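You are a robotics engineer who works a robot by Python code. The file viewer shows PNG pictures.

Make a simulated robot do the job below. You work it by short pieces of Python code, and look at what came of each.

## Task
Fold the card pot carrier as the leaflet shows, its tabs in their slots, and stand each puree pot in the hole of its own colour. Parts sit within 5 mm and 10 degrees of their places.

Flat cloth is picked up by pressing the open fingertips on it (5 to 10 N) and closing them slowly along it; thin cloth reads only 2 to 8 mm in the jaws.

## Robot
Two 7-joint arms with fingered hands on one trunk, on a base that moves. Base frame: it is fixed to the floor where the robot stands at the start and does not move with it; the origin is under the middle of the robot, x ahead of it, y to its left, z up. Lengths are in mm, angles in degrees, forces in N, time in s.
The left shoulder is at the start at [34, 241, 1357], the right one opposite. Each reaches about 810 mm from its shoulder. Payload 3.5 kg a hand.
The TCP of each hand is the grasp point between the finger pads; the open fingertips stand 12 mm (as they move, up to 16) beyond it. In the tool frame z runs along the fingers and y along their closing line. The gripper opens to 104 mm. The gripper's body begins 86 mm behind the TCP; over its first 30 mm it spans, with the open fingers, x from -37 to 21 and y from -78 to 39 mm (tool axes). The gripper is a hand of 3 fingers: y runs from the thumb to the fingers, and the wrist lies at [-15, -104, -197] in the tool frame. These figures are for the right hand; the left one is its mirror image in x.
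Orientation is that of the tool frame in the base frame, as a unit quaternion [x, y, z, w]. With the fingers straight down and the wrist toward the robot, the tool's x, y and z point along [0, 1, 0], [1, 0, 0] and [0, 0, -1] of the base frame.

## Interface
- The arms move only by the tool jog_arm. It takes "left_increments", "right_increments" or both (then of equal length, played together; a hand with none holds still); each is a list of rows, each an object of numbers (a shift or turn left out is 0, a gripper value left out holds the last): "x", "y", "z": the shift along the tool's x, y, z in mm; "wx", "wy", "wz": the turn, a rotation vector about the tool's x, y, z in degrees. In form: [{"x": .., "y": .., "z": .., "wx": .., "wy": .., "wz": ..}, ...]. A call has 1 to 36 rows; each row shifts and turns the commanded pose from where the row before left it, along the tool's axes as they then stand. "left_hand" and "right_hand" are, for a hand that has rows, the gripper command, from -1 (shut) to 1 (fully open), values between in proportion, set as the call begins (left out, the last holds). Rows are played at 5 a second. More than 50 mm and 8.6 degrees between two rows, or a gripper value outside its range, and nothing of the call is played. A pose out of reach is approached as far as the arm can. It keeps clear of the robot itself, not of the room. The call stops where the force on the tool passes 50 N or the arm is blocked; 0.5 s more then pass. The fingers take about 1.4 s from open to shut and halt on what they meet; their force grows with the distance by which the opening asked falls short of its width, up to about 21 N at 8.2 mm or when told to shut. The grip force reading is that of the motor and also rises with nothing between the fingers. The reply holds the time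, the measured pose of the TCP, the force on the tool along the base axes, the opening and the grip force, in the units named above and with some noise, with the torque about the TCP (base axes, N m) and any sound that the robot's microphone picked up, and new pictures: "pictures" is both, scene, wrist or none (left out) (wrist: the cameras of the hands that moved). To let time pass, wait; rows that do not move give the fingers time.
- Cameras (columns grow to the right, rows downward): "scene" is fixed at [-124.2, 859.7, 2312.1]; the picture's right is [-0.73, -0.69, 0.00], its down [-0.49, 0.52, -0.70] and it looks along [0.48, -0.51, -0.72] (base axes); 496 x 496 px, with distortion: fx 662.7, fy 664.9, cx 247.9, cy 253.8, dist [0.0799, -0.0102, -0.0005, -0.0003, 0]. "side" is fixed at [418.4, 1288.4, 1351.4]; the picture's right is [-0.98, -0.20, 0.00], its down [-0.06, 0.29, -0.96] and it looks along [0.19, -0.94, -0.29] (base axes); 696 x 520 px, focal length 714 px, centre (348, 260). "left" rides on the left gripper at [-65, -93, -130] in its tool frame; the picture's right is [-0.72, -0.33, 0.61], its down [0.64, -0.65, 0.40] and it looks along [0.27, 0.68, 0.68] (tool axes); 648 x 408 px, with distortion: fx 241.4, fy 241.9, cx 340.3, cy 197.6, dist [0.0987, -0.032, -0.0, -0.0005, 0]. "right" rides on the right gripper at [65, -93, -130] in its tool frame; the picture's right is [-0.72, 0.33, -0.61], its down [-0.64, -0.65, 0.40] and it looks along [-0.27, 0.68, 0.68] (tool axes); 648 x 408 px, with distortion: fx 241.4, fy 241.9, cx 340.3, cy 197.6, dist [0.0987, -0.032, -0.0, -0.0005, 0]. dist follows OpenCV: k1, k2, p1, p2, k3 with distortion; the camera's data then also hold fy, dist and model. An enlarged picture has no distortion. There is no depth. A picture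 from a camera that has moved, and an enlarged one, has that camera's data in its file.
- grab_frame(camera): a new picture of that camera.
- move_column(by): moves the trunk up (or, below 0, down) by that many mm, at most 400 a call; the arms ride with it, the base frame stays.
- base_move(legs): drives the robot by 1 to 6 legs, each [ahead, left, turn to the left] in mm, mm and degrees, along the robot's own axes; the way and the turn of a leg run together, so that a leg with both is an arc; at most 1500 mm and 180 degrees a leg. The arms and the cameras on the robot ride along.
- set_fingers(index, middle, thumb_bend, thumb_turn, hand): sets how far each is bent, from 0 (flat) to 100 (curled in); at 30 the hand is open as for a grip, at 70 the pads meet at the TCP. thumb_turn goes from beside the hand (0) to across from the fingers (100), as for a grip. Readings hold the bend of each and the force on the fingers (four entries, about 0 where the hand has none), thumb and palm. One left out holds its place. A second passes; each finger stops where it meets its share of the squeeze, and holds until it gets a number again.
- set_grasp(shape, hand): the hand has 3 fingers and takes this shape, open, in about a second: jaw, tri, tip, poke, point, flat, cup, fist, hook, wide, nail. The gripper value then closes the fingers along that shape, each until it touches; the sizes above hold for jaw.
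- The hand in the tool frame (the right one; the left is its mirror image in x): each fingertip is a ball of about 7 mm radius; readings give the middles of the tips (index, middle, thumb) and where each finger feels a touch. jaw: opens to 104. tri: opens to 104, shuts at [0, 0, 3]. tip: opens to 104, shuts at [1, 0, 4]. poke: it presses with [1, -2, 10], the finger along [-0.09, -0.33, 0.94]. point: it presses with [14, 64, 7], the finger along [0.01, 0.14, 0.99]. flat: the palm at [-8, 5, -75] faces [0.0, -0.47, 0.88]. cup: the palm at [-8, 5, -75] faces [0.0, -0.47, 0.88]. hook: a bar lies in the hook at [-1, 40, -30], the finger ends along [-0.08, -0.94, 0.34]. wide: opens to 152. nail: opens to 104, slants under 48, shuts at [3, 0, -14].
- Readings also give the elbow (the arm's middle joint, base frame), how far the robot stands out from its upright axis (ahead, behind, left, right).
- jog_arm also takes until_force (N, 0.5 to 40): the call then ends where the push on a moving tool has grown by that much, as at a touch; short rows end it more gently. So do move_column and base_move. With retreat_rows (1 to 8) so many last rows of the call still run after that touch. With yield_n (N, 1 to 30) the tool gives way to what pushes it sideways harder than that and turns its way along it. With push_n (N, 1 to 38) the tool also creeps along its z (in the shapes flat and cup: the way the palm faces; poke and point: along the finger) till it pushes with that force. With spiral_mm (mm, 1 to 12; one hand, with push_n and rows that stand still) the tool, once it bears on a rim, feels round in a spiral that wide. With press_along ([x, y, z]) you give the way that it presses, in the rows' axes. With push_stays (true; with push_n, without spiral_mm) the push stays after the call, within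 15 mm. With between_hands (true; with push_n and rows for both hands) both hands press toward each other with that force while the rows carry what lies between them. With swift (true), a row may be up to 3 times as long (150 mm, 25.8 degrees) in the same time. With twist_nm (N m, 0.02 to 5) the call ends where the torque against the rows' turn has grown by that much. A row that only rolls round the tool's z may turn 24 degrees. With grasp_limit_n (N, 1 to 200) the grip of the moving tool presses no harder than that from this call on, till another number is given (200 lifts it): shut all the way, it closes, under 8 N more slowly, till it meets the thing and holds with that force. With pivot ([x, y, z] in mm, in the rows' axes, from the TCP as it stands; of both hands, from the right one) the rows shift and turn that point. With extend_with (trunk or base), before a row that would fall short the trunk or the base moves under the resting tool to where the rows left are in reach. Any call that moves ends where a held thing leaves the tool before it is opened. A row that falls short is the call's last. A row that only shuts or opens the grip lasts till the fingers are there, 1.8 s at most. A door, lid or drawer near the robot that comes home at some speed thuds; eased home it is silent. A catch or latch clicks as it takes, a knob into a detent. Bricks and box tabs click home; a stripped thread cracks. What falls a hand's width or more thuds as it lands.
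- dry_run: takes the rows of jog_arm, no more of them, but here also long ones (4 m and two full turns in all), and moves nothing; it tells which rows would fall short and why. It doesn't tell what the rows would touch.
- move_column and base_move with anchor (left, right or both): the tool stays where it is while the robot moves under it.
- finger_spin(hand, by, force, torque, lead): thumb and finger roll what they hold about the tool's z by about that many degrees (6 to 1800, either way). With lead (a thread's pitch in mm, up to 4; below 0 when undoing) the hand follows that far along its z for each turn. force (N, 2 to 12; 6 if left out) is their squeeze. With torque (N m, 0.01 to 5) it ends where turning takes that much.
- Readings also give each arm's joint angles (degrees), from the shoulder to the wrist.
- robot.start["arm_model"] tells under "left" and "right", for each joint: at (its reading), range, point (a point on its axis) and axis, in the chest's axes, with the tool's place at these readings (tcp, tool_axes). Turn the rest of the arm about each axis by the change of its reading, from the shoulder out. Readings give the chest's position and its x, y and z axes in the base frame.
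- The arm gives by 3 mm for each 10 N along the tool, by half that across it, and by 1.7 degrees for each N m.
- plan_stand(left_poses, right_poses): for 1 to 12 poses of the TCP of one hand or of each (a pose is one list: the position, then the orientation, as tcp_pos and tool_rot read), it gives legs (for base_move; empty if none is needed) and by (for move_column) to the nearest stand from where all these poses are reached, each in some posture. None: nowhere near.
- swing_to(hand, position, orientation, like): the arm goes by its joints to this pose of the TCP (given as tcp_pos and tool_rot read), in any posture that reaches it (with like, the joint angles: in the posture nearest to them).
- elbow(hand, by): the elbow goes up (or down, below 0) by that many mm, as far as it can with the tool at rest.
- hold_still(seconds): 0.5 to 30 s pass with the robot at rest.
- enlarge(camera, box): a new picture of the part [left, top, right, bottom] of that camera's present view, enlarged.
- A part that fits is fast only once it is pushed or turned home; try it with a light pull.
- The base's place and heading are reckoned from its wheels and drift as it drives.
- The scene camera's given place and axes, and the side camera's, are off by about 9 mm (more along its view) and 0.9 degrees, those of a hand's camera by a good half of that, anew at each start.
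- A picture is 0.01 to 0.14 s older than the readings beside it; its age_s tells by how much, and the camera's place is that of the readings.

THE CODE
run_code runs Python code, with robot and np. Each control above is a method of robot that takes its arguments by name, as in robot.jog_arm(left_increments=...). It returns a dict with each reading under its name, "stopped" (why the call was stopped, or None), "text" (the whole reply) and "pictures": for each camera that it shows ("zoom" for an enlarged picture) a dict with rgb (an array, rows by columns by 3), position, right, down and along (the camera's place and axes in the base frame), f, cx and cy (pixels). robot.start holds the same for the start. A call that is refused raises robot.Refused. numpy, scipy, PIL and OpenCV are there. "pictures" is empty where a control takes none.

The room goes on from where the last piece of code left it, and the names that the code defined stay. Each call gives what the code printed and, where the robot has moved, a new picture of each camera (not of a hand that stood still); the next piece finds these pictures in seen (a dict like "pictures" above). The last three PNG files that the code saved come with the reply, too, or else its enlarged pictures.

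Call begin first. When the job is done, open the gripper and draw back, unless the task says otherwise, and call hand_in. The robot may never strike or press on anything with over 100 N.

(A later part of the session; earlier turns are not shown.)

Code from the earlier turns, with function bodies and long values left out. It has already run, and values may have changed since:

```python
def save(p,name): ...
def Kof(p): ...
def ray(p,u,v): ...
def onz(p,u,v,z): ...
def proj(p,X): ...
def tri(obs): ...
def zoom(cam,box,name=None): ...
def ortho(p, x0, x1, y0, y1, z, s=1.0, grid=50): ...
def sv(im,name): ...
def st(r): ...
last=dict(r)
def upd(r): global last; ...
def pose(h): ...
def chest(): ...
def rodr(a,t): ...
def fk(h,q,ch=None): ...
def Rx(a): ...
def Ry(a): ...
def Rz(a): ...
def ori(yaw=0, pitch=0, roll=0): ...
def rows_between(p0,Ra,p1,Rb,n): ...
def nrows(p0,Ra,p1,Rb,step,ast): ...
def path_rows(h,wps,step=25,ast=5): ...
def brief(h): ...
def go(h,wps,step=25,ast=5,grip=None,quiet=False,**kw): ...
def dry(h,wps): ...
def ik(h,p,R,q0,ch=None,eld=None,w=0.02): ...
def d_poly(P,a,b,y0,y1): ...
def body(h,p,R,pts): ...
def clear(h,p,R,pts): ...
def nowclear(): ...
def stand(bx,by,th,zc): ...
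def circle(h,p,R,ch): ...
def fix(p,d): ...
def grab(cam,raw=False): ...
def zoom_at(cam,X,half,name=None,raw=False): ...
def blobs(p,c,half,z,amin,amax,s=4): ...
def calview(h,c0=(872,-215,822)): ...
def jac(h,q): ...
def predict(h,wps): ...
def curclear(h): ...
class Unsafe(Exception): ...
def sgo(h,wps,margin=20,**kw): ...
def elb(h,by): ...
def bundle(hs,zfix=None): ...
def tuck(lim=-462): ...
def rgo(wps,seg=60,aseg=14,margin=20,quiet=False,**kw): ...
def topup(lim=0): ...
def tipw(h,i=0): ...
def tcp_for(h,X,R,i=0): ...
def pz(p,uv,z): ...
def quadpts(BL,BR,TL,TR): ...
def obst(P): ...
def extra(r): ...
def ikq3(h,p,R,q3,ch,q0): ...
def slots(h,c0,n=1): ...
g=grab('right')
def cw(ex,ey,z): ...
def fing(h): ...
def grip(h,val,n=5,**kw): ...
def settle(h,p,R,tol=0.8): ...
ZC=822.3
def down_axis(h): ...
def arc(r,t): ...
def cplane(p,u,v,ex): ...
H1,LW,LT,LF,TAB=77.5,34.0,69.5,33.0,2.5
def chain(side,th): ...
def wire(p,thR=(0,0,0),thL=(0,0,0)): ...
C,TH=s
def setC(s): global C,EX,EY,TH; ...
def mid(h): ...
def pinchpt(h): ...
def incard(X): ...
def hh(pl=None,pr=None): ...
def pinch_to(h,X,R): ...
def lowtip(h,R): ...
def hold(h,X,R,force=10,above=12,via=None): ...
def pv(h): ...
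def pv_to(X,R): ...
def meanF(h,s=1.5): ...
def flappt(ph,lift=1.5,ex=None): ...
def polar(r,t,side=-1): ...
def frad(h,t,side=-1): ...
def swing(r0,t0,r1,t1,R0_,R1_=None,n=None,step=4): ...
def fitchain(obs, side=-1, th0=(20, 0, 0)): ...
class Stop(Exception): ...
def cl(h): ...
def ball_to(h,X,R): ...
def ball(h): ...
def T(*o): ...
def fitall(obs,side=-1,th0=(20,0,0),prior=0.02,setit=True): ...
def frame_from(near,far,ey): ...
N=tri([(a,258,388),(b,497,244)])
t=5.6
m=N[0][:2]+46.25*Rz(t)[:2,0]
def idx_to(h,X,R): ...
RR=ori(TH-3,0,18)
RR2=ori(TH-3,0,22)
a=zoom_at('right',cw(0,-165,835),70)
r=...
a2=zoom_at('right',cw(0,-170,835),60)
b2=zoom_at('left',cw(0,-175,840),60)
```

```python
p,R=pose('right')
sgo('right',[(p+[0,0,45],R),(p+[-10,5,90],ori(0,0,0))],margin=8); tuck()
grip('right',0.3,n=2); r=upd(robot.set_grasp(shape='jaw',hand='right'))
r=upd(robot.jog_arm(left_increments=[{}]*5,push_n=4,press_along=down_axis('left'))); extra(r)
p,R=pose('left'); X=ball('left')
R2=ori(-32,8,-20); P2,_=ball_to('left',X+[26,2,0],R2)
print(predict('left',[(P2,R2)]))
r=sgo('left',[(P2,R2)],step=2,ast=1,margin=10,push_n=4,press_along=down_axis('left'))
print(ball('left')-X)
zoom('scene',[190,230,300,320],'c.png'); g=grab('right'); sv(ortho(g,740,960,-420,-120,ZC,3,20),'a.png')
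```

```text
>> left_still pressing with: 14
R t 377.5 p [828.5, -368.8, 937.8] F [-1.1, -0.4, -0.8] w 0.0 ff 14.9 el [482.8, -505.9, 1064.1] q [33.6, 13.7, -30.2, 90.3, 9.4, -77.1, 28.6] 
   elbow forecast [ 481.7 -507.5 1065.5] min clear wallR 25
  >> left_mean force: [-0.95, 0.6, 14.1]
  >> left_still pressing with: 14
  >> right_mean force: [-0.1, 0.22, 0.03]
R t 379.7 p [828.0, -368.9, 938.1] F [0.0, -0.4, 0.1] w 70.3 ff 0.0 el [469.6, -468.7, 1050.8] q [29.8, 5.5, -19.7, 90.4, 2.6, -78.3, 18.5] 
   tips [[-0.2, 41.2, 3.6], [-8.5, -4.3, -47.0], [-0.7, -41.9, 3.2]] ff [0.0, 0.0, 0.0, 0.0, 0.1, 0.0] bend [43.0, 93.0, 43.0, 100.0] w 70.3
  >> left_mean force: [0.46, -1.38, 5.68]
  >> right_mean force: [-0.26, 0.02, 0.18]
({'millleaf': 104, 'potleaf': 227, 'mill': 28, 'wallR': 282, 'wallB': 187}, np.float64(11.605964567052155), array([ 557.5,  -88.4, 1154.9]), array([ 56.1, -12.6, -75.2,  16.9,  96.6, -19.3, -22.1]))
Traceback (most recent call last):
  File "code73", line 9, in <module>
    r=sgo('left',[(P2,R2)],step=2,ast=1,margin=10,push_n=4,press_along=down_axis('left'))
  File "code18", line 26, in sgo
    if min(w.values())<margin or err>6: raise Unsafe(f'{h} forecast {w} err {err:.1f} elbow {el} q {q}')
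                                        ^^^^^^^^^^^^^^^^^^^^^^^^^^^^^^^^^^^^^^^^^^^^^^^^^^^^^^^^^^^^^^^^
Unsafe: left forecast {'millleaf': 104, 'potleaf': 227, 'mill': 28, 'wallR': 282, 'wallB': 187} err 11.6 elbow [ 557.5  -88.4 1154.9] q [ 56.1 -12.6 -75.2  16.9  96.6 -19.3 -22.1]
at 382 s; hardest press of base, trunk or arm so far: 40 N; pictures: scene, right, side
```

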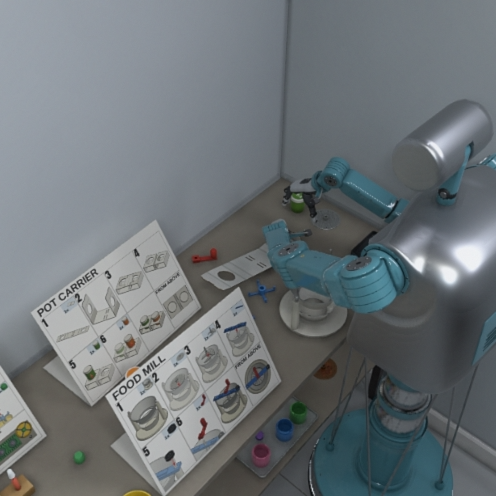

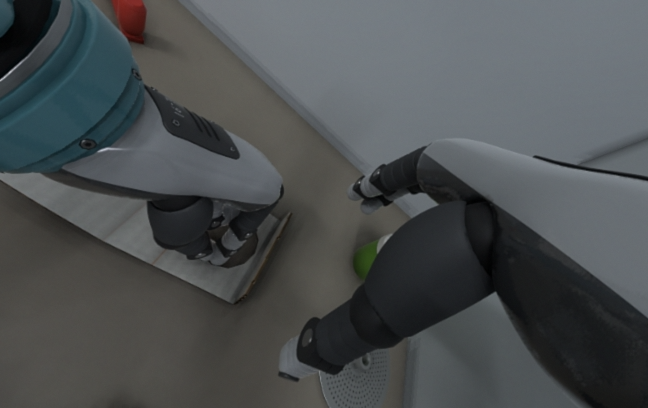

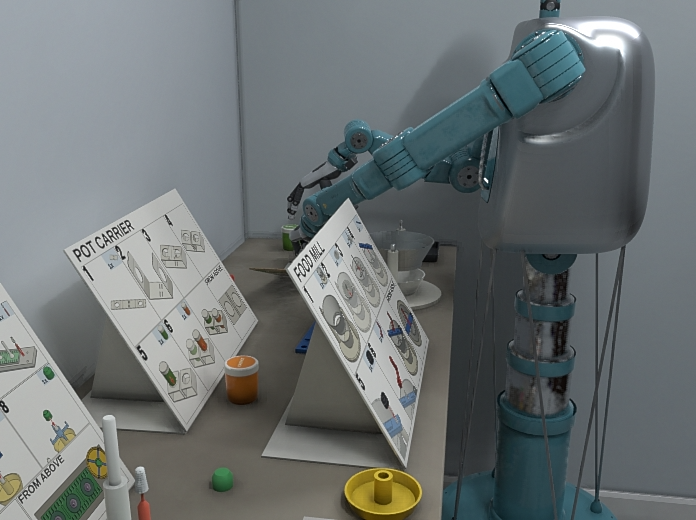

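```python
upd(robot.hold_still(seconds=0.5)); brief('left'); brief('right'); X=ball('left'); print(incard(X))
for o in [(-32,14,-20),(-25,12,-15),(-22,10,-12),(-25,14,-18),(-28,16,-20)]:
    R2=ori(*o); P2,_=ball_to('left',X+[24,2,0],R2); w,err,el,q=predict('left',[(P2,R2)]); print(o,w,round(err,1),q,hh(pl=(P2,R2))[0])
```

```text
L t 382.3 p [823.6, -314.7, 835.0] F [1.7, -1.9, 3.7] w 0.0 ff 15.4 el [569.0, -32.4, 1138.0] q [58.3, -6.6, -87.1, 30.7, 83.3, -20.3, 4.8] 
R t 382.3 p [828.9, -370.1, 936.9] F [0.9, -0.6, -0.1] w 98.2 ff 0.1 el [469.6, -468.7, 1050.8] q [29.8, 5.5, -19.7, 90.4, 2.6, -78.3, 18.5] 
[ -19.9 -143.1   10.1]
(-32, 14, -20) {'millleaf': 83, 'potleaf': 225, 'mill': 13, 'wallR': 283, 'wallB': 188} 0.1 [ 54.6  -7.1 -80.9  27.3  89.5 -10.4  -9.3] 69
(-25, 12, -15) {'millleaf': 79, 'potleaf': 242, 'mill': 12, 'wallR': 266, 'wallB': 193} 0.0 [ 55.8  -5.9 -87.1  35.8  28.2 -16.9  58.5] 57
(-22, 10, -12) {'millleaf': 82, 'potleaf': 246, 'mill': 19, 'wallR': 253, 'wallB': 194} 0.0 [ 57.8  -7.6 -91.9  35.6  25.8 -22.   66.1] 40
(-25, 14, -18) {'millleaf': 74, 'potleaf': 240, 'mill': 3, 'wallR': 273, 'wallB': 194} 0.0 [ 52.8  -4.8 -80.6  36.6  25.  -14.4  56.6] 66
(-28, 16, -20) {'millleaf': 73, 'potleaf': 236, 'mill': 0, 'wallR': 283, 'wallB': 194} 0.0 [ 52.2  -4.5 -79.5  34.8  37.8  -9.2  42.3] 71
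at 382 s; hardest press of base, trunk or arm so far: 40 N; pictures: scene, side
```

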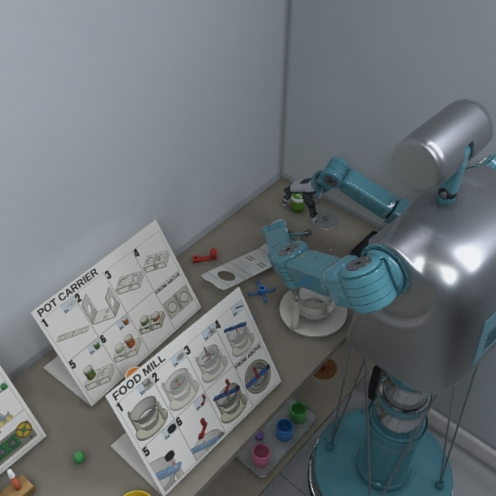

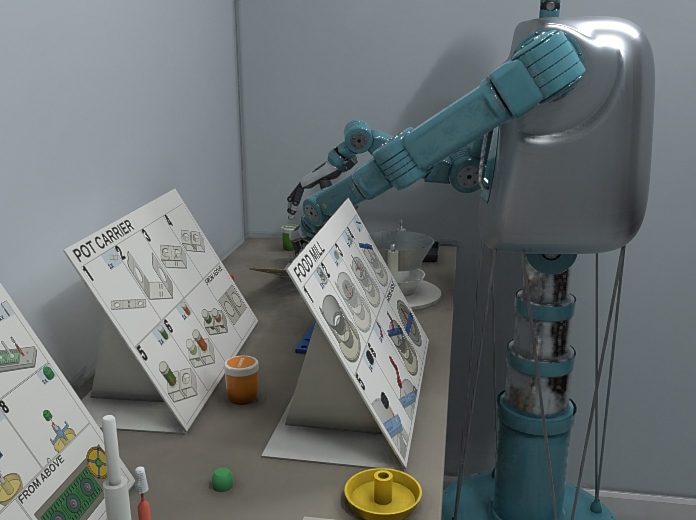

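```python
R2=ori(-24,9,-13); P2,_=ball_to('left',X+[25,2,0],R2)
r=sgo('left',[(P2,R2)],step=2,ast=1,margin=10,push_n=4,press_along=down_axis('left'))
print(ball('left')-X)
zoom('scene',[190,230,300,320],'c.png'); g=grab('left'); sv(ortho(g,740,960,-420,-120,ZC,3,20),'a.png')
```

```text
L t 385.2 p [847.3, -312.5, 832.4] F [-0.6, -0.1, 1.6] w 0.0 ff 14.9 el [568.2, -42.2, 1141.1] q [58.3, -8.5, -91.6, 32.1, 38.3, -18.8, 52.9] 
   elbow forecast [ 569.3  -42.2 1142.4] min clear mill 23
[23.3  2.1 -2.7]
at 385 s; hardest press of base, trunk or arm so far: 40 N; pictures: scene, left, side, c.png, a.png
```

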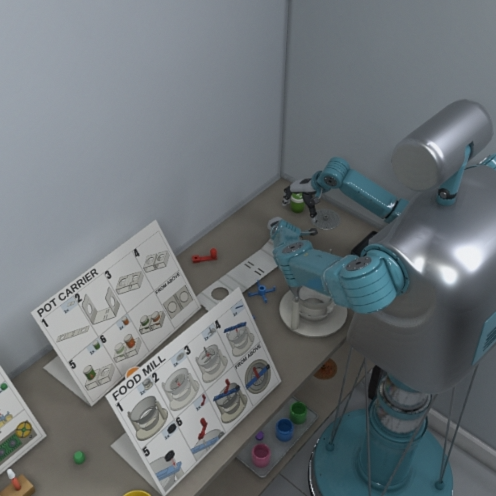

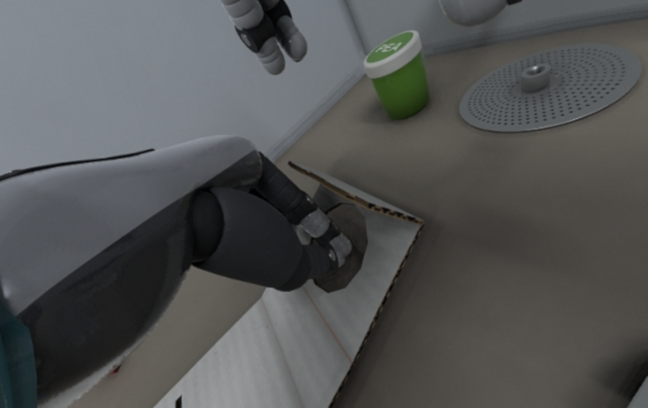

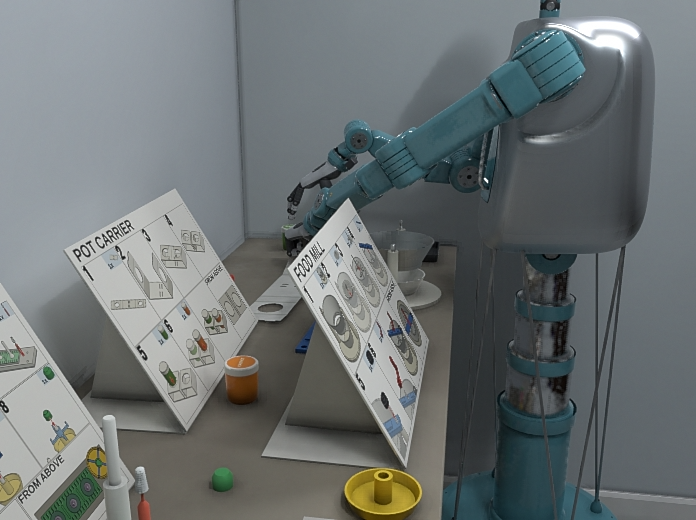

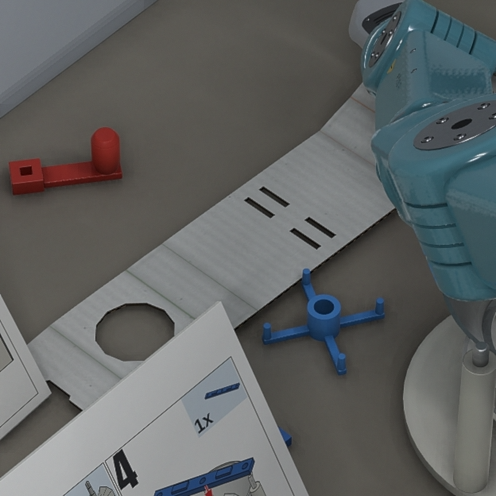

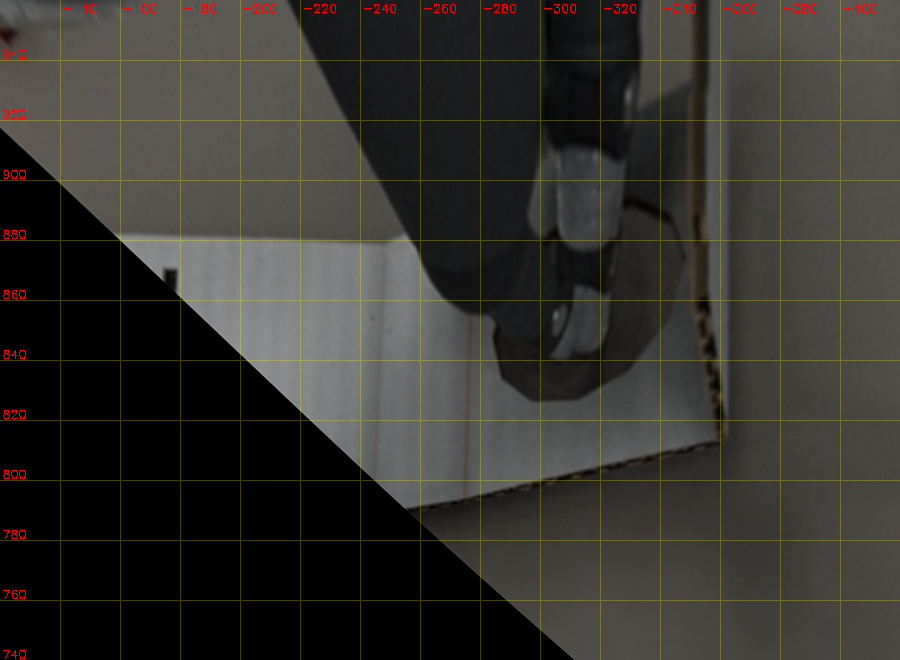

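```python
p,R=pose('left')
sgo('left',[(p+[-3,12,35],R),(p+[-10,45,85],R)],step=5,margin=10)
RL=ori(-20,3,-10)
sgo('left',[([815,-175,935],RL)],step=15,margin=10)
s=slots('left',(833,-169)); print(s); setC(s)
a=zoom_at('right',cw(0,-140,850),85); b=zoom_at('left',cw(0,-120,850),85)
sv(wire(a,(15,5,96)),'a.png'); sv(wire(b,(15,5,96)),'b.png'); g=grab('left'); sv(ortho(g,700,960,-300,80,ZC,3,20),'c.png')
```

```text
L t 389.9 p [836.0, -265.8, 916.2] F [-0.2, -1.0, -0.5] w 0.0 ff 14.9 el [590.4, 66.5, 1160.6] q [63.5, 12.5, -87.2, 71.6, 30.2, -38.1, 63.6] 
   elbow forecast [ 593.4   64.5 1163. ] min clear millleaf 30
L t 391.7 p [815.1, -175.6, 933.6] F [0.2, -0.3, 0.5] w 0.0 ff 14.7 el [585.1, 142.0, 1185.8] q [66.8, 27.3, -88.1, 88.5, 37.0, -47.3, 62.5] 
   elbow forecast [ 584.7  144.1 1183.7] min clear millleaf 35
(array([ 836.2, -170.3]), np.float64(-1.4349808622548565))
at 392 s; hardest press of base, trunk or arm so far: 40 N; pictures: scene, left, side, a.png, b.png, c.png
```

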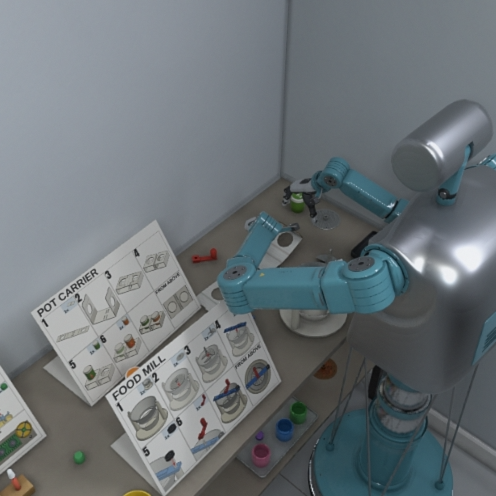

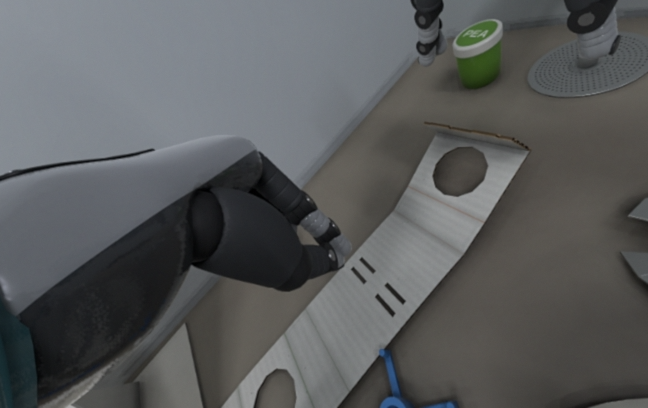

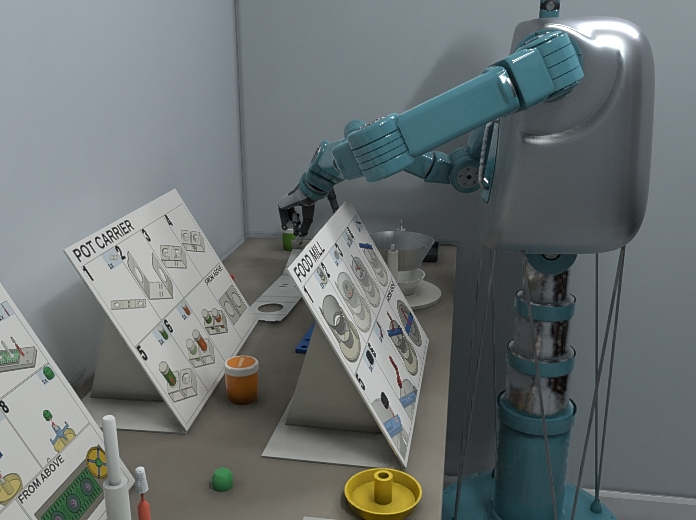

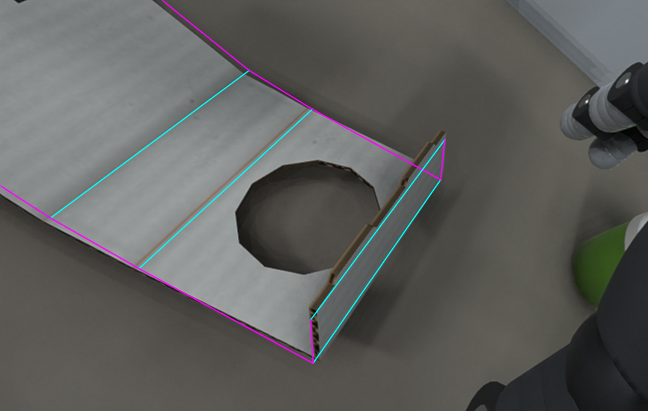

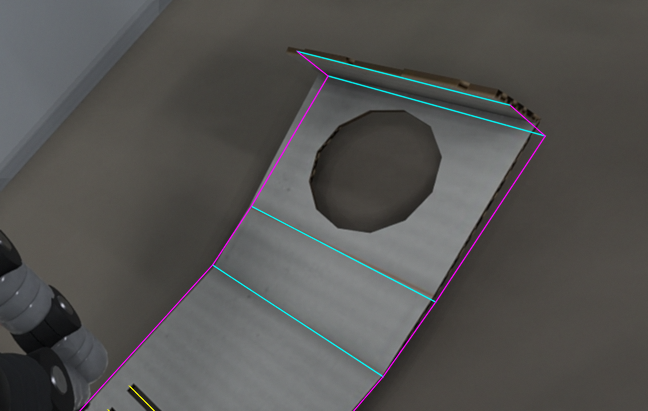

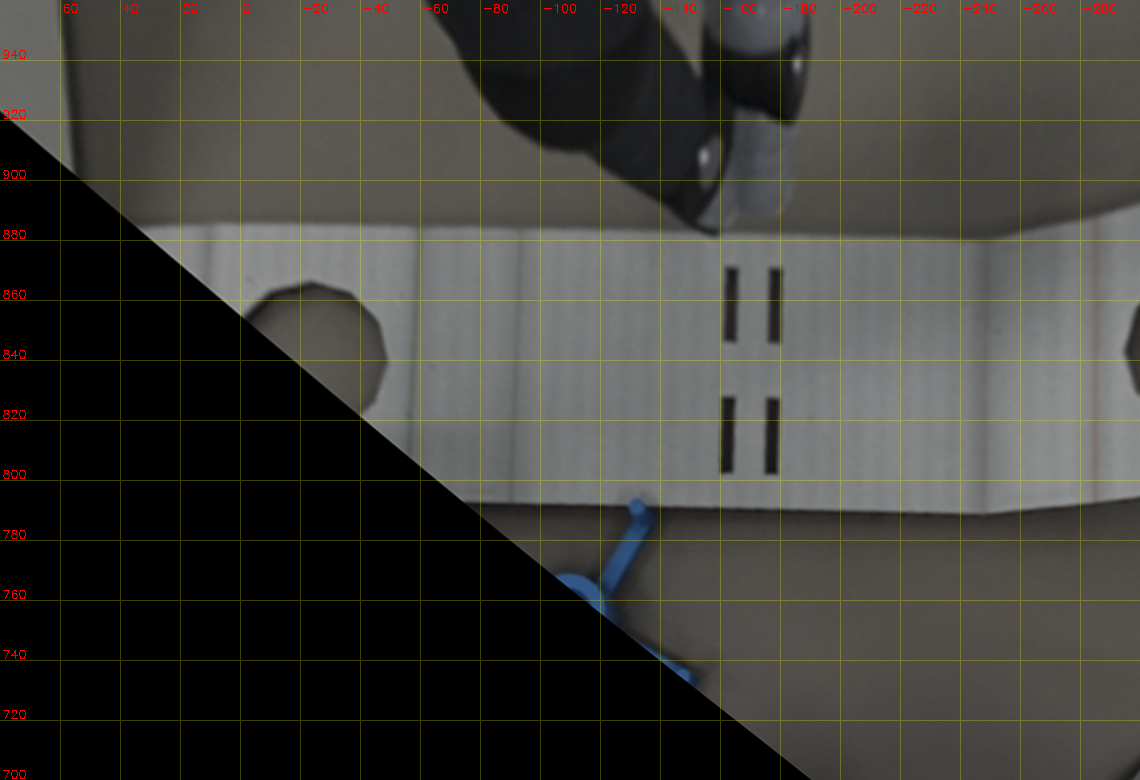

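```python
sgo('left',[([805,-70,1090],ori(-15,5,-10))],margin=10)
grip('right',-0.05,n=3)
R=ori(TH,0.8,0)
rgo([(cw(0,-35,ZC+110),R),(cw(0,-35,ZC+20),R)],margin=12)
p,R=pose('right')
go('right',[(p-[0,0,14],None)],step=1.0,until_force=2.0)
p,R=pose('right')
r=sgo('right',[(p+[12,-2,0],None),(p+[16,-78,0],ori(0.5,0.8,0))],step=3.5,push_n=3.5,margin=12)
p,R=pose('right')
go('right',[(p+[0,0,25],None)],quiet=True); rgo([(p+[0,-20,115],ori(0,0,0))],margin=12); tuck()
s=slots('right',C+[16,-78]); print(s)
```

```text
L t 393.8 p [805.9, -68.2, 1092.7] F [0.0, 0.6, -0.4] w 0.0 ff 14.6 el [545.7, 239.7, 1260.9] q [79.7, 49.7, -79.7, 111.6, 53.2, -59.3, 59.0] 
   elbow forecast [ 549.1  242.7 1265.1] min clear millleaf 140
  >> left_mean force: [-0.03, 0.11, -0.01]
  >> right_mean force: [-0.03, -0.19, -0.06]
R t 396.1 p [828.0, -368.2, 937.4] F [-0.6, 0.8, -0.4] w 48.9 ff 0.1 el [471.3, -468.1, 1052.4] q [29.6, 5.5, -19.8, 90.5, 2.5, -78.3, 18.6] 
   tips [[6.6, 31.1, 3.9], [-10.8, 32.6, 3.8], [-0.6, -31.9, 3.1]] ff [0.0, 0.0, 0.1, 0.0, 0.1, 0.0] bend [51.0, 51.0, 51.0, 100.0] w 48.9
R t 400.1 p [836.9, -205.3, 844.0] F [0.1, 0.0, 1.4] w 49.0 ff 0.1 el [532.4, -405.3, 1101.6] q [47.0, -3.6, -62.2, 53.3, 4.2, -59.2, 59.8] 
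    {'millleaf': 232, 'potleaf': 217, 'mill': 23, 'wallR': 100, 'wallB': 201}
  >> stopped in row 7 (right hand): the force on the tool changed by as much as was asked; the commanded pose now lies on the row's line, as far along as the tool got
R t 402.1 p [839.6, -205.3, 837.0] F [-0.7, -1.0, -0.1] w 49.2 ff 0.0 el [548.4, -412.6, 1116.0] q [52.3, -2.3, -74.0, 51.2, 12.1, -57.0, 66.8] STOP:stopped in row 7 (right hand): the force on the tool changed by as much as was asked; the commanded pose now lies on the row's line, as far along as the tool got
  >> right_touch: [-, [-15.3, 30.3, 11.5], [0.8, -36.0, 11.8]]
R t 407.8 p [854.0, -282.9, 835.7] F [0.4, 1.6, 3.1] w 49.6 ff 0.0 el [542.7, -472.4, 1111.5] q [51.4, 9.4, -71.1, 58.6, 16.7, -52.8, 59.0] 
   elbow forecast [ 546.6 -474.9 1114.9] min clear mill 42
R t 412.0 p [853.8, -303.7, 950.3] F [-0.2, -0.3, 0.8] w 49.9 ff 0.0 el [518.4, -463.8, 1083.6] q [41.2, 5.4, -35.7, 80.5, 5.9, -77.3, 33.0] 
    {'millleaf': 311, 'potleaf': 321, 'mill': 113, 'wallR': 68, 'wallB': 183}
(array([ 846.9, -213.4]), np.float64(-5.8264438436517905))
at 413 s; hardest press of base, trunk or arm so far: 40 N; pictures: scene, right, left, side, 474_zoom.png
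```

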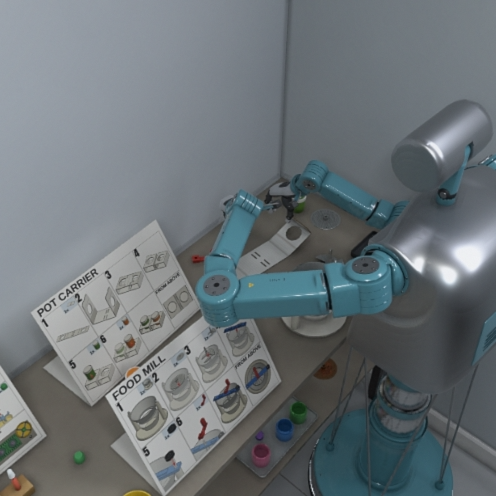

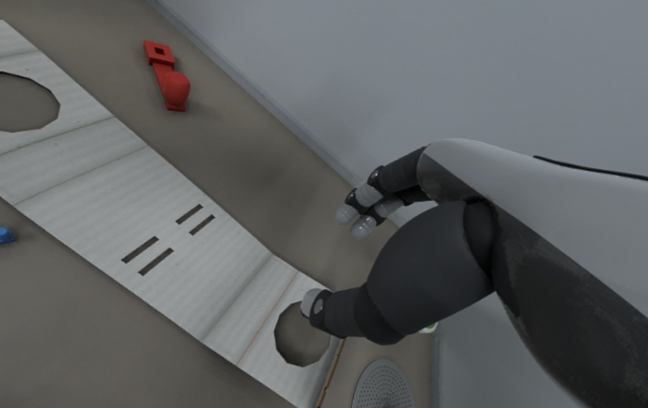

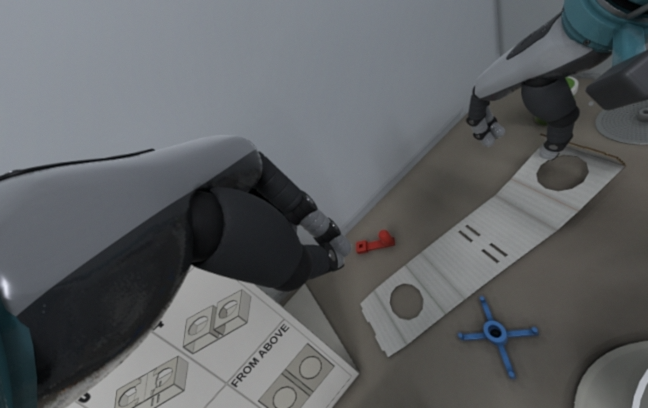

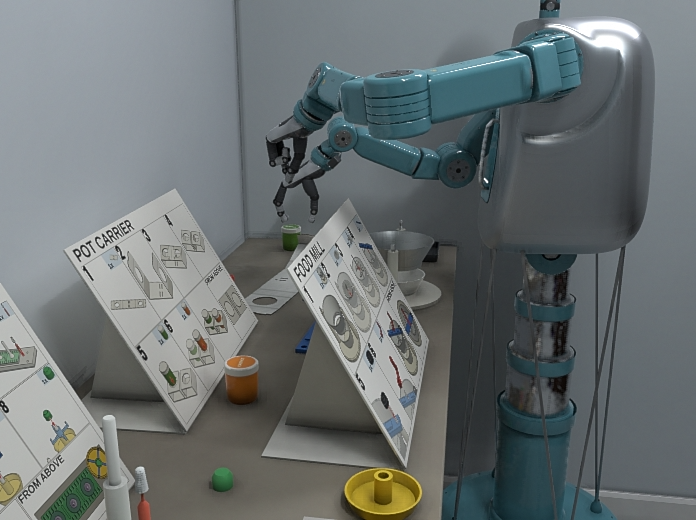

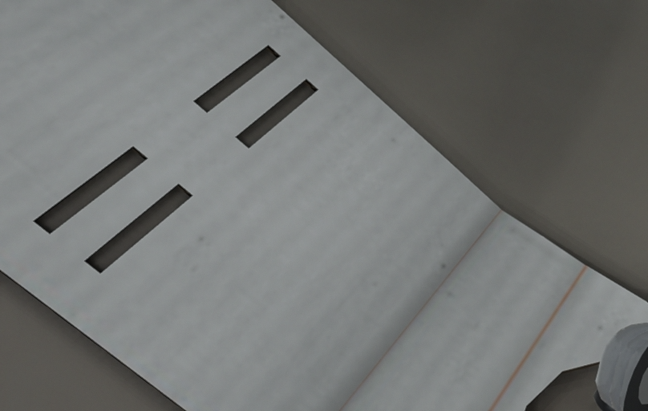

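```python
setC(s)
for o in [(-15,0,-8),(-10,0,-5),(-20,0,-10),(-5,0,-12),(0,-5,-12),(-10,-5,-15)]:
    RL=ori(*o); PL,_=ball_to('left',cw(0,44,ZC+8),RL)
    w,err,el,q=predict('left',[(PL+[0,0,90],RL),(PL,RL)])
    out=[hh(pl=(PL,RL),pr=(cw(ex_,-8,ZC+45),ori(TH+yw,0,ro)))[0] for ex_,yw,ro in [(-35,0,0),(-35,0,15),(-35,0,25),(-35,15,15)]]
    print(o,w,round(err,1),el,q[[2,3,5]],out)
```

```text
(-15, 0, -8) {'millleaf': 15, 'potleaf': 162, 'mill': 29, 'wallR': 368, 'wallB': 178} 0.0 [ 583.5   75.  1144.9] [-89.8  57.9 -35.2] [-20, 2, 6, 6]
(-10, 0, -5) {'millleaf': 23, 'potleaf': 173, 'mill': 32, 'wallR': 352, 'wallB': 181} 0.0 [ 584.2   66.2 1144.4] [-90.4  58.8 -41.4] [-30, -9, 7, 4]
(-20, 0, -10) {'millleaf': 11, 'potleaf': 152, 'mill': 28, 'wallR': 381, 'wallB': 176} 0.0 [ 584.3   78.2 1146.9] [-89.9  55.8 -30.3] [-8, 0, 9, 10]
(-5, 0, -12) {'millleaf': 12, 'potleaf': 162, 'mill': 36, 'wallR': 361, 'wallB': 181} 0.0 [ 578.2   78.4 1137.8] [-87.7  60.2 -38.5] [-29, -2, 7, 8]
(0, -5, -12) {'millleaf': 21, 'potleaf': 162, 'mill': 53, 'wallR': 354, 'wallB': 176} 0.0 [ 583.8   65.8 1143.7] [-87.6  56.3 -41.9] [-37, -8, 10, 1]
(-10, -5, -15) {'millleaf': 13, 'potleaf': 148, 'mill': 47, 'wallR': 376, 'wallB': 170} 0.0 [ 584.5   72.4 1145.9] [-87.4  53.1 -33.7] [-17, 6, 13, 15]
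at 413 s; hardest press of base, trunk or arm so far: 40 N; pictures: none, as the robot has not moved
```

```python
r=upd(robot.set_grasp(shape='tip',hand='right')); grip('right',-0.05,n=3)
R=ori(-3,0,0)
rgo([ball_to('right',cw(0,-128,ZC+110),R),ball_to('right',cw(0,-132,ZC+55),R)],margin=12); tuck()
a=zoom_at('right',cw(0,-150,860),70); sv(wire(a,(16,7,95)),'a.png')
X=ball('right'); d=-Rz(-1)[:,1]
sgo('right',[ball_to('right',X+d*60,R)],step=4,margin=12,until_force=4)
X=ball('right')
sgo('right',[ball_to('right',X-d*10,R),ball_to('right',X-d*14+[0,0,55],R)],step=8,margin=12,quiet=True); tuck()
s=slots('left',C+[-1,-45]); print(s,slots('right',C+[-1,-45]))
```

```text
>> left_mean force: [-0.1, 0.02, 0.01]
  >> right_mean force: [-0.24, 0.14, -0.11]
R t 415.3 p [854.1, -303.8, 950.0] F [0.5, -0.8, -0.6] w 49.0 ff 0.0 el [498.8, -413.0, 1070.1] q [35.8, -4.5, -21.3, 80.3, -4.9, -77.4, 20.5] 
   tips [[0.3, 31.3, 4.5], [-9.9, -4.2, -46.7], [0.4, -33.0, 3.2]] ff [0.0, 0.1, 0.0, 0.0, 0.0, 0.0] bend [51.0, 93.0, 51.0, 100.0] w 49.0
R t 417.4 p [834.1, -346.6, 882.6] F [-0.5, 0.2, 0.0] w 49.0 ff 0.1 el [485.9, -491.4, 1059.5] q [33.8, 11.2, -36.3, 79.8, 5.1, -68.2, 36.4] 
    {'millleaf': 350, 'potleaf': 343, 'mill': 69, 'wallR': 40, 'wallB': 203}
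R t 421.7 p [833.2, -406.8, 881.4] F [-0.2, 0.4, -0.5] w 49.0 ff 0.1 el [469.2, -519.5, 1058.8] q [30.5, 16.0, -28.9, 82.8, 8.9, -66.8, 29.3] 
   elbow forecast [ 457.8 -479.8 1042.4] min clear wallR 13
(array([ 838.8, -256.6]), np.float64(-2.609418904904125)) (array([ 838.6, -257.2]), np.float64(-2.3341243642896954))
at 425 s; hardest press of base, trunk or arm so far: 40 N; pictures: scene, right, side, a.png
```

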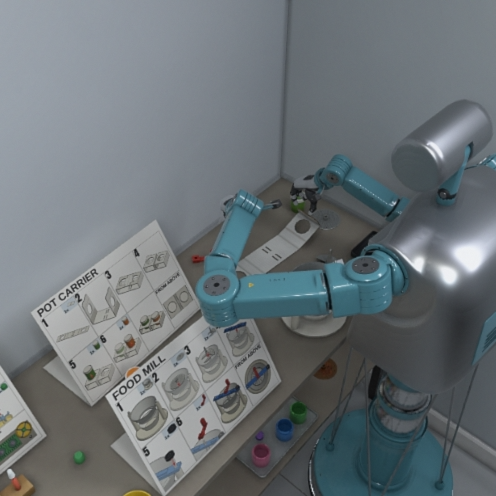

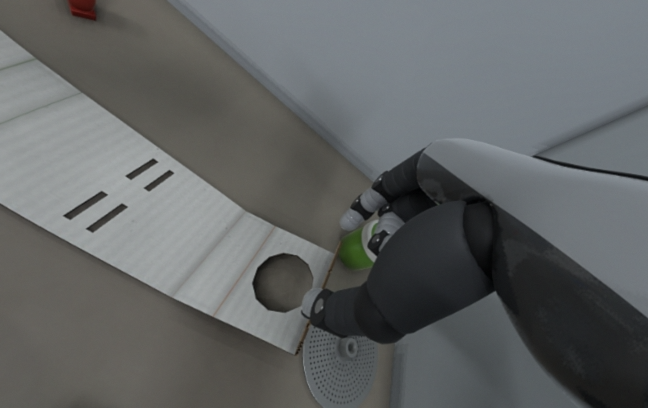

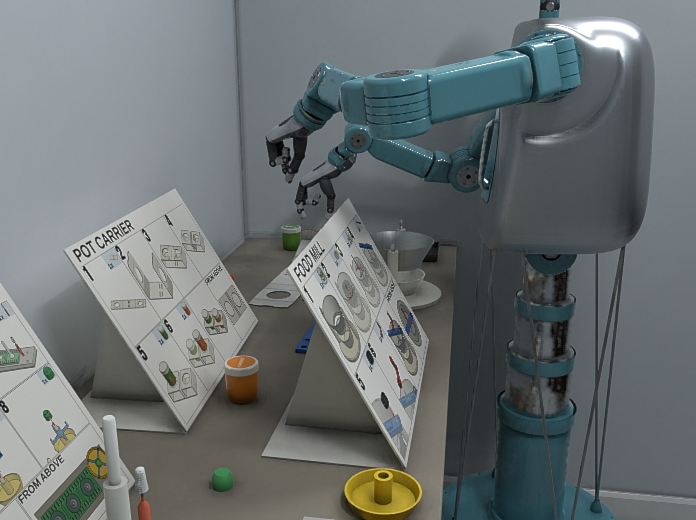

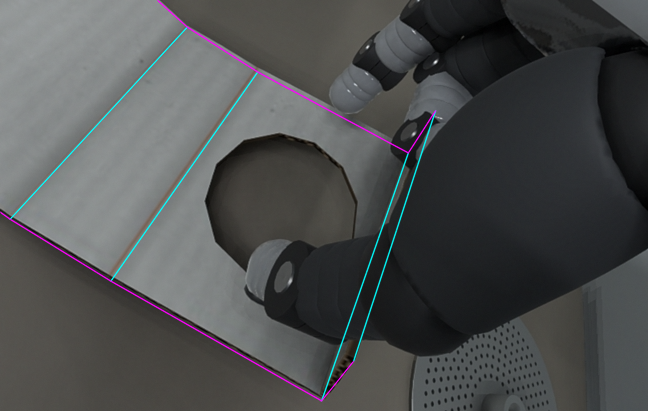

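```python
setC(((838.7,-256.9),-2.5))
for o in [(-25,0,-18),(-30,0,-20),(-20,-4,-18),(-25,-4,-22),(-35,0,-15)]:
    RL=ori(*o); PL,_=ball_to('left',cw(0,48,ZC+8),RL)
    w,err,el,q=predict('left',[(PL+[0,0,90],RL),(PL,RL)])
    out=[hh(pl=(PL,RL),pr=(cw(ex_,-8,ZC+45),ori(TH+yw,0,ro)))[0] for ex_,yw,ro in [(-35,0,-10),(-35,0,0),(-35,0,15),(-35,0,25)]]
    print(o,w,round(err,1),el,q[[2,3,5]],out)
```

```text
(-25, 0, -18) {'millleaf': 18, 'potleaf': 162, 'mill': 28, 'wallR': 369, 'wallB': 179} 0.0 [ 583.2   56.7 1141.1] [-87.8  48.5 -25.2] [-7, -6, 15, 35]
(-30, 0, -20) {'millleaf': 17, 'potleaf': 148, 'mill': 31, 'wallR': 380, 'wallB': 174} 0.0 [ 580.8   46.7 1136.7] [-81.9  42.  -28. ] [-7, 0, 26, 46]
(-20, -4, -18) {'millleaf': 25, 'potleaf': 167, 'mill': 39, 'wallR': 359, 'wallB': 176} 0.0 [ 585.    47.9 1143. ] [-86.6  46.8 -29.7] [-7, 0, 13, 30]
(-25, -4, -22) {'millleaf': 22, 'potleaf': 147, 'mill': 42, 'wallR': 376, 'wallB': 170} 0.0 [ 582.2   37.5 1138.5] [-80.3  38.8 -31.3] [2, 4, 26, 45]
(-35, 0, -15) {'millleaf': 25, 'potleaf': 156, 'mill': 26, 'wallR': 373, 'wallB': 176} 0.0 [ 584.3   41.5 1141.7] [-84.   41.9 -29.2] [-10, -3, 22, 43]
at 425 s; hardest press of base, trunk or arm so far: 40 N; pictures: none, as the robot has not moved
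```

```python
def holdc(h,X,R,force=10,above=12,via=None,margin=12):
    P,_=ball_to(h,np.array(X,float)+[0,0,8+above],R)
    wp=([(via,R)] if via is not None else [])+[(P,R)]
    (sgo('left',wp,margin=margin,step=20,ast=5) if h=='left' else rgo(wp,margin=margin))
    go(h,[(P-[0,0,above+6],R)],step=1.3,until_force=2.0,quiet=True)
    r=upd(robot.jog_arm(**{h+'_increments':[{}]*6},push_n=force,push_stays=True,press_along=down_axis(h))); extra(r); brief(h); fing(h); print('   tip',incard(ball(h)),curclear(h))
RL=ori(-27,-3,-19)
PL,_=ball_to('left',cw(0,46,ZC+8),RL)
holdc('left',cw(0,46,ZC),RL,10,via=PL+[-5,10,100])
s=slots('left',C); print(s); 
if s: setC(s)
r=upd(robot.set_grasp(shape='jaw',hand='right')); grip('right',0.45,n=3)
RR=ori(TH,0,4)
tuck()
rgo([idx_to('right',cw(20,-190,ZC+95),RR),idx_to('right',cw(20,-189,ZC+27),RR)],step=20,margin=8); tuck()
a=zoom_at('right',cw(0,-150,850),75); sv(wire(a,(16,7,95)),'a.png')
```

```text
L t 428.4 p [842.1, -213.7, 845.2] F [0.2, 0.0, -0.1] w 0.0 ff 15.1 el [583.2, 45.3, 1144.6] q [59.8, 8.6, -81.6, 44.7, 78.2, -31.6, 9.7] 
   elbow forecast [ 587.    48.8 1146.3] min clear millleaf 28
  >> stopped in row 10 (left hand): the force on the tool changed by as much as was asked; the commanded pose now lies on the row's line, as far along as the tool got
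  >> left_mean force: [-2.26, 1.74, 9.21]
  >> left_still pressing with: 10
  >> left_touch: [-, -, [7.0, -1.6, 3.1]]
  >> right_mean force: [0.21, -0.05, -0.01]
L t 432.3 p [845.3, -214.0, 835.2] F [-1.3, 1.4, 8.7] w 0.0 ff 15.0 el [581.5, 37.1, 1140.2] q [58.8, 6.2, -79.9, 39.6, 80.4, -31.0, 4.5] 
   tips [[-2.7, -3.8, 0.6], [8.7, -3.2, -58.7], [6.7, -1.7, 0.4]] ff [0.1, 0.1, 0.0, 0.0, 18.4, 0.0] bend [73.0, 100.0, 72.0, 100.0] w 0.0
   tip [ 2.9 45.9 11.9] {'millleaf': 35, 'potleaf': 158, 'mill': 38, 'wallR': 368, 'wallB': 171}
(array([ 838.3, -257.8]), np.float64(-2.683242470519654))
  >> left_mean force: [-3.04, 1.49, 10.52]
  >> left_still pressing with: 10
  >> left_touch: [-, -, [6.8, -1.1, 4.5]]
  >> right_mean force: [-0.06, 0.0, 0.06]
R t 435.7 p [831.9, -391.6, 936.8] F [-0.1, 0.8, -0.3] w 74.3 ff 0.0 el [471.9, -471.9, 1051.1] q [29.9, 6.5, -17.9, 89.7, 1.9, -78.0, 19.3] 
   tips [[5.5, 45.3, 4.7], [-10.8, 43.7, 5.4], [-0.5, -45.3, 2.6]] ff [0.0, 0.0, 0.0, 0.0, 0.1, 0.1] bend [41.0, 41.0, 42.0, 99.0] w 74.3
  >> left_still pressing with: 10
  >> left_touch: [-, -, [7.4, -1.5, 2.4]]
  >> left_still pressing with: 10
  >> left_touch: [-, -, [6.8, -1.5, 3.1]]
  >> left_still pressing with: 10
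  >> left_touch: [-, -, [7.3, -2.6, 3.3]]
R t 441.0 p [805.5, -450.6, 853.3] F [-0.6, 0.2, 0.7] w 74.3 ff 0.0 el [423.3, -487.2, 1027.2] q [19.2, 9.0, -7.1, 85.2, 9.2, -62.8, 8.9] 
    {'millleaf': 454, 'potleaf': 451, 'mill': 123, 'wallR': 43, 'wallB': 235}
at 441 s; hardest press of base, trunk or arm so far: 40 N; pictures: scene, right, left, side, a.png
```

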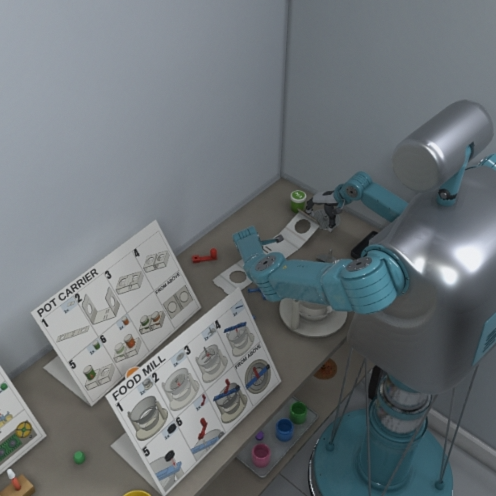

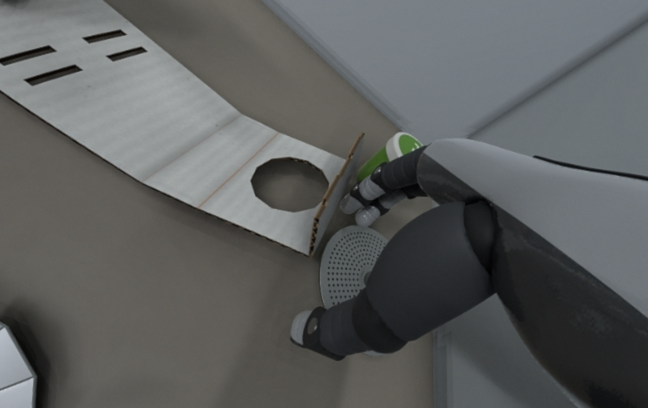

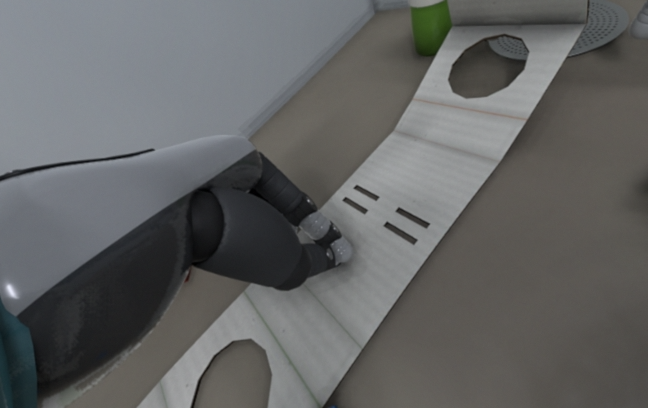

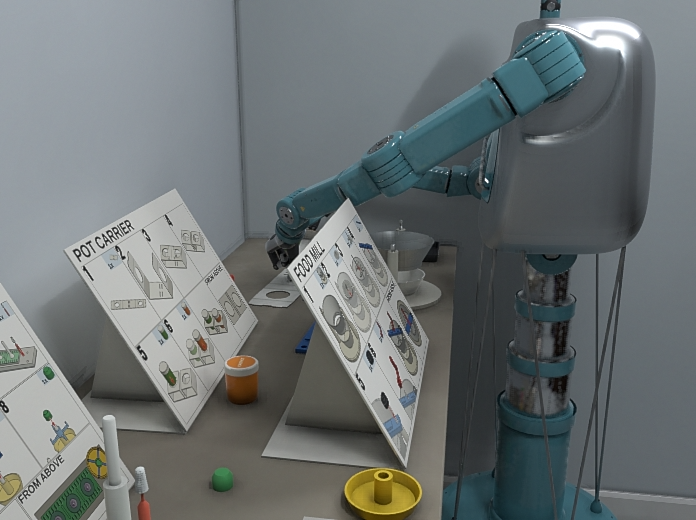

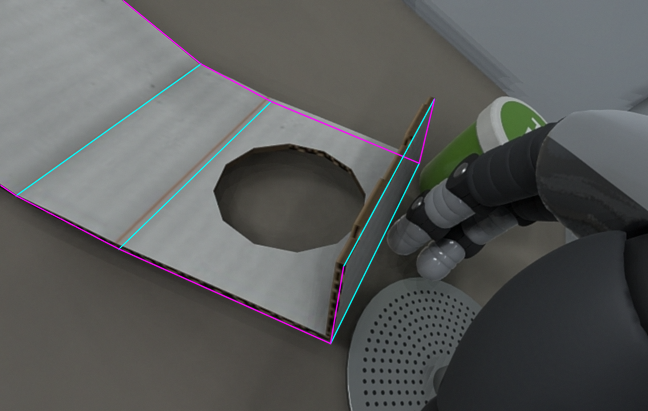

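```python
def extra(r):
    for l in r['text'].split('\n'):
        k=l.split(':')[0]
        if any(x in k for x in ('joints allow','so far','still pressing','_touch','mean force')): continue
        if k not in robot.start or k=='stopped': print('  >>',l)
def corner(t1,t2):
    b=np.radians(t1+t2); t=np.radians(t1)
    return np.array([H1+LW*np.cos(t)+LT*np.cos(b),-1+LW*np.sin(t)+LT*np.sin(b)])   # (outward, up)
def pushA(t1,t2,lean,s=7):
    b=np.radians(max(t1+t2,90-lean)); K=corner(t1,t2)
    return K-s*np.array([np.cos(b),np.sin(b)])+8.7*np.array([np.sin(b),-np.cos(b)])
def cwo(side,ex,oz): return cw(ex,side*oz[0],ZC+oz[1])
def runseg(h,wps,**kw):
    if h=='right': tuck(-470)
    r=sgo(h,wps,margin=kw.pop('margin',8),quiet=True,**kw)
    if r['stopped']: brief(h); raise Stop(r['stopped'])
    return r
pathA=[(16,7,4),(24,13,5),(33,19,7),(42,25,9),(52,31,11),(62,31,12),(72,31,12)]
wps=[idx_to('right',cwo(-1,20,pushA(a_,b_,l)),ori(TH,0,l)) for a_,b_,l in pathA]
runseg('right',wps[:3],step=5,until_force=6); runseg('right',wps[3:5],step=5,until_force=6); runseg('right',wps[5:],step=5,until_force=6)
PV=np.array(last['right_fingertips'][0]); brief('right'); meanF('right',1)
a=zoom_at('right',cw(0,-85,885),85); sv(wire(a,(72,31,98)),'a.png')
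b=zoom_at('left',cw(0,-70,850),85); sv(wire(b,(72,31,98)),'b.png')
```

```text
R t 450.8 p [808.8, -348.1, 918.4] F [-0.6, -0.9, 0.4] w 74.2 ff 0.1 el [451.9, -499.1, 1040.2] q [25.9, 11.9, -23.9, 93.5, 13.2, -71.1, 30.5] 
   meanF card [ 1.2 -0.2  0. ] other [-3.6, 2.8, 10.3] pv [ 19.7 -85.6  94.2]
    left_touch: [-, -, [7.6, -1.4, 1.8]]
    right_touch: [[11.7, 45.0, 6.3], -, -]
at 452 s; hardest press of base, trunk or arm so far: 40 N; pictures: scene, right, side, a.png, b.png
```

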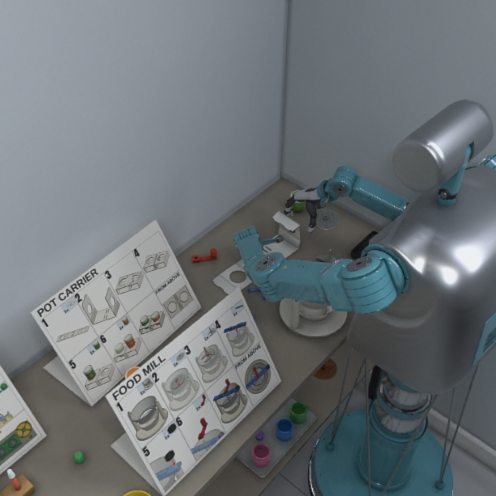

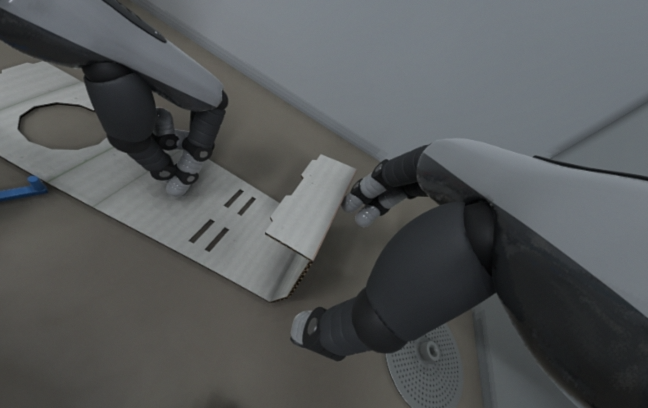

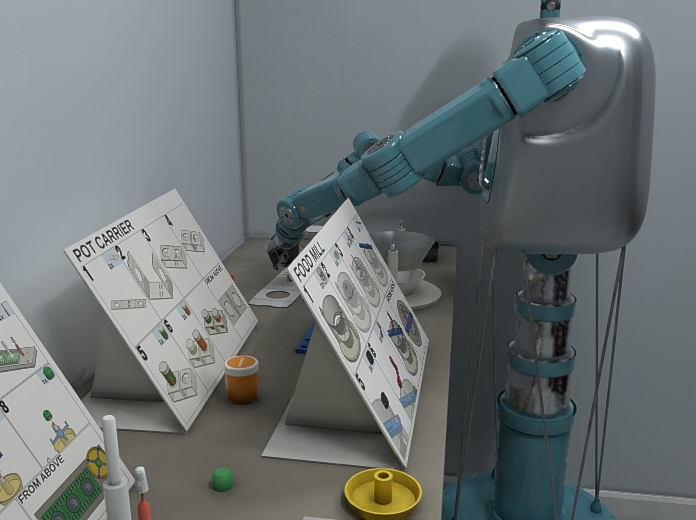

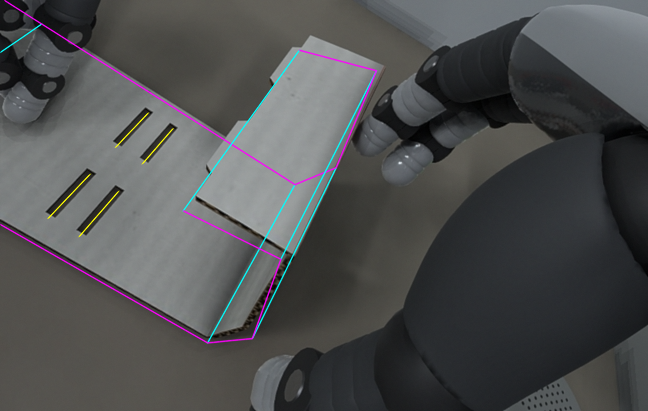

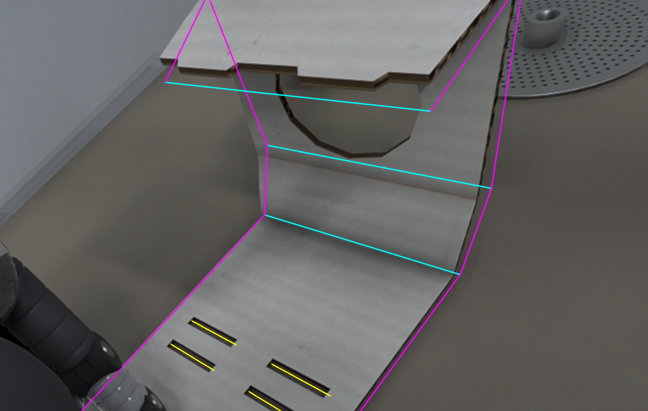

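```python
th=fitchain([(b,258,152,1,1),(b,477,198,1,-1),(b,162,63,3,1),(b,432,79,3,-1),(a,290,253,2,-1),(a,381,67,2,1),(a,196,200,3,-1),(a,310,38,3,1),(a,245,329,1,-1)],th0=(80,20,98))
print(chain(-1,th))
sv(wire(a,th),'a.png'); sv(wire(b,th),'b.png')
```

```text
angles [82.2 14.2 96.9] rms 0.85
[[-77.5   0. ]
 [-82.1  33.7]
 [-74.3 102.7]
 [-42.2  95.1]]
at 452 s; hardest press of base, trunk or arm so far: 40 N; pictures: a.png, b.png
```

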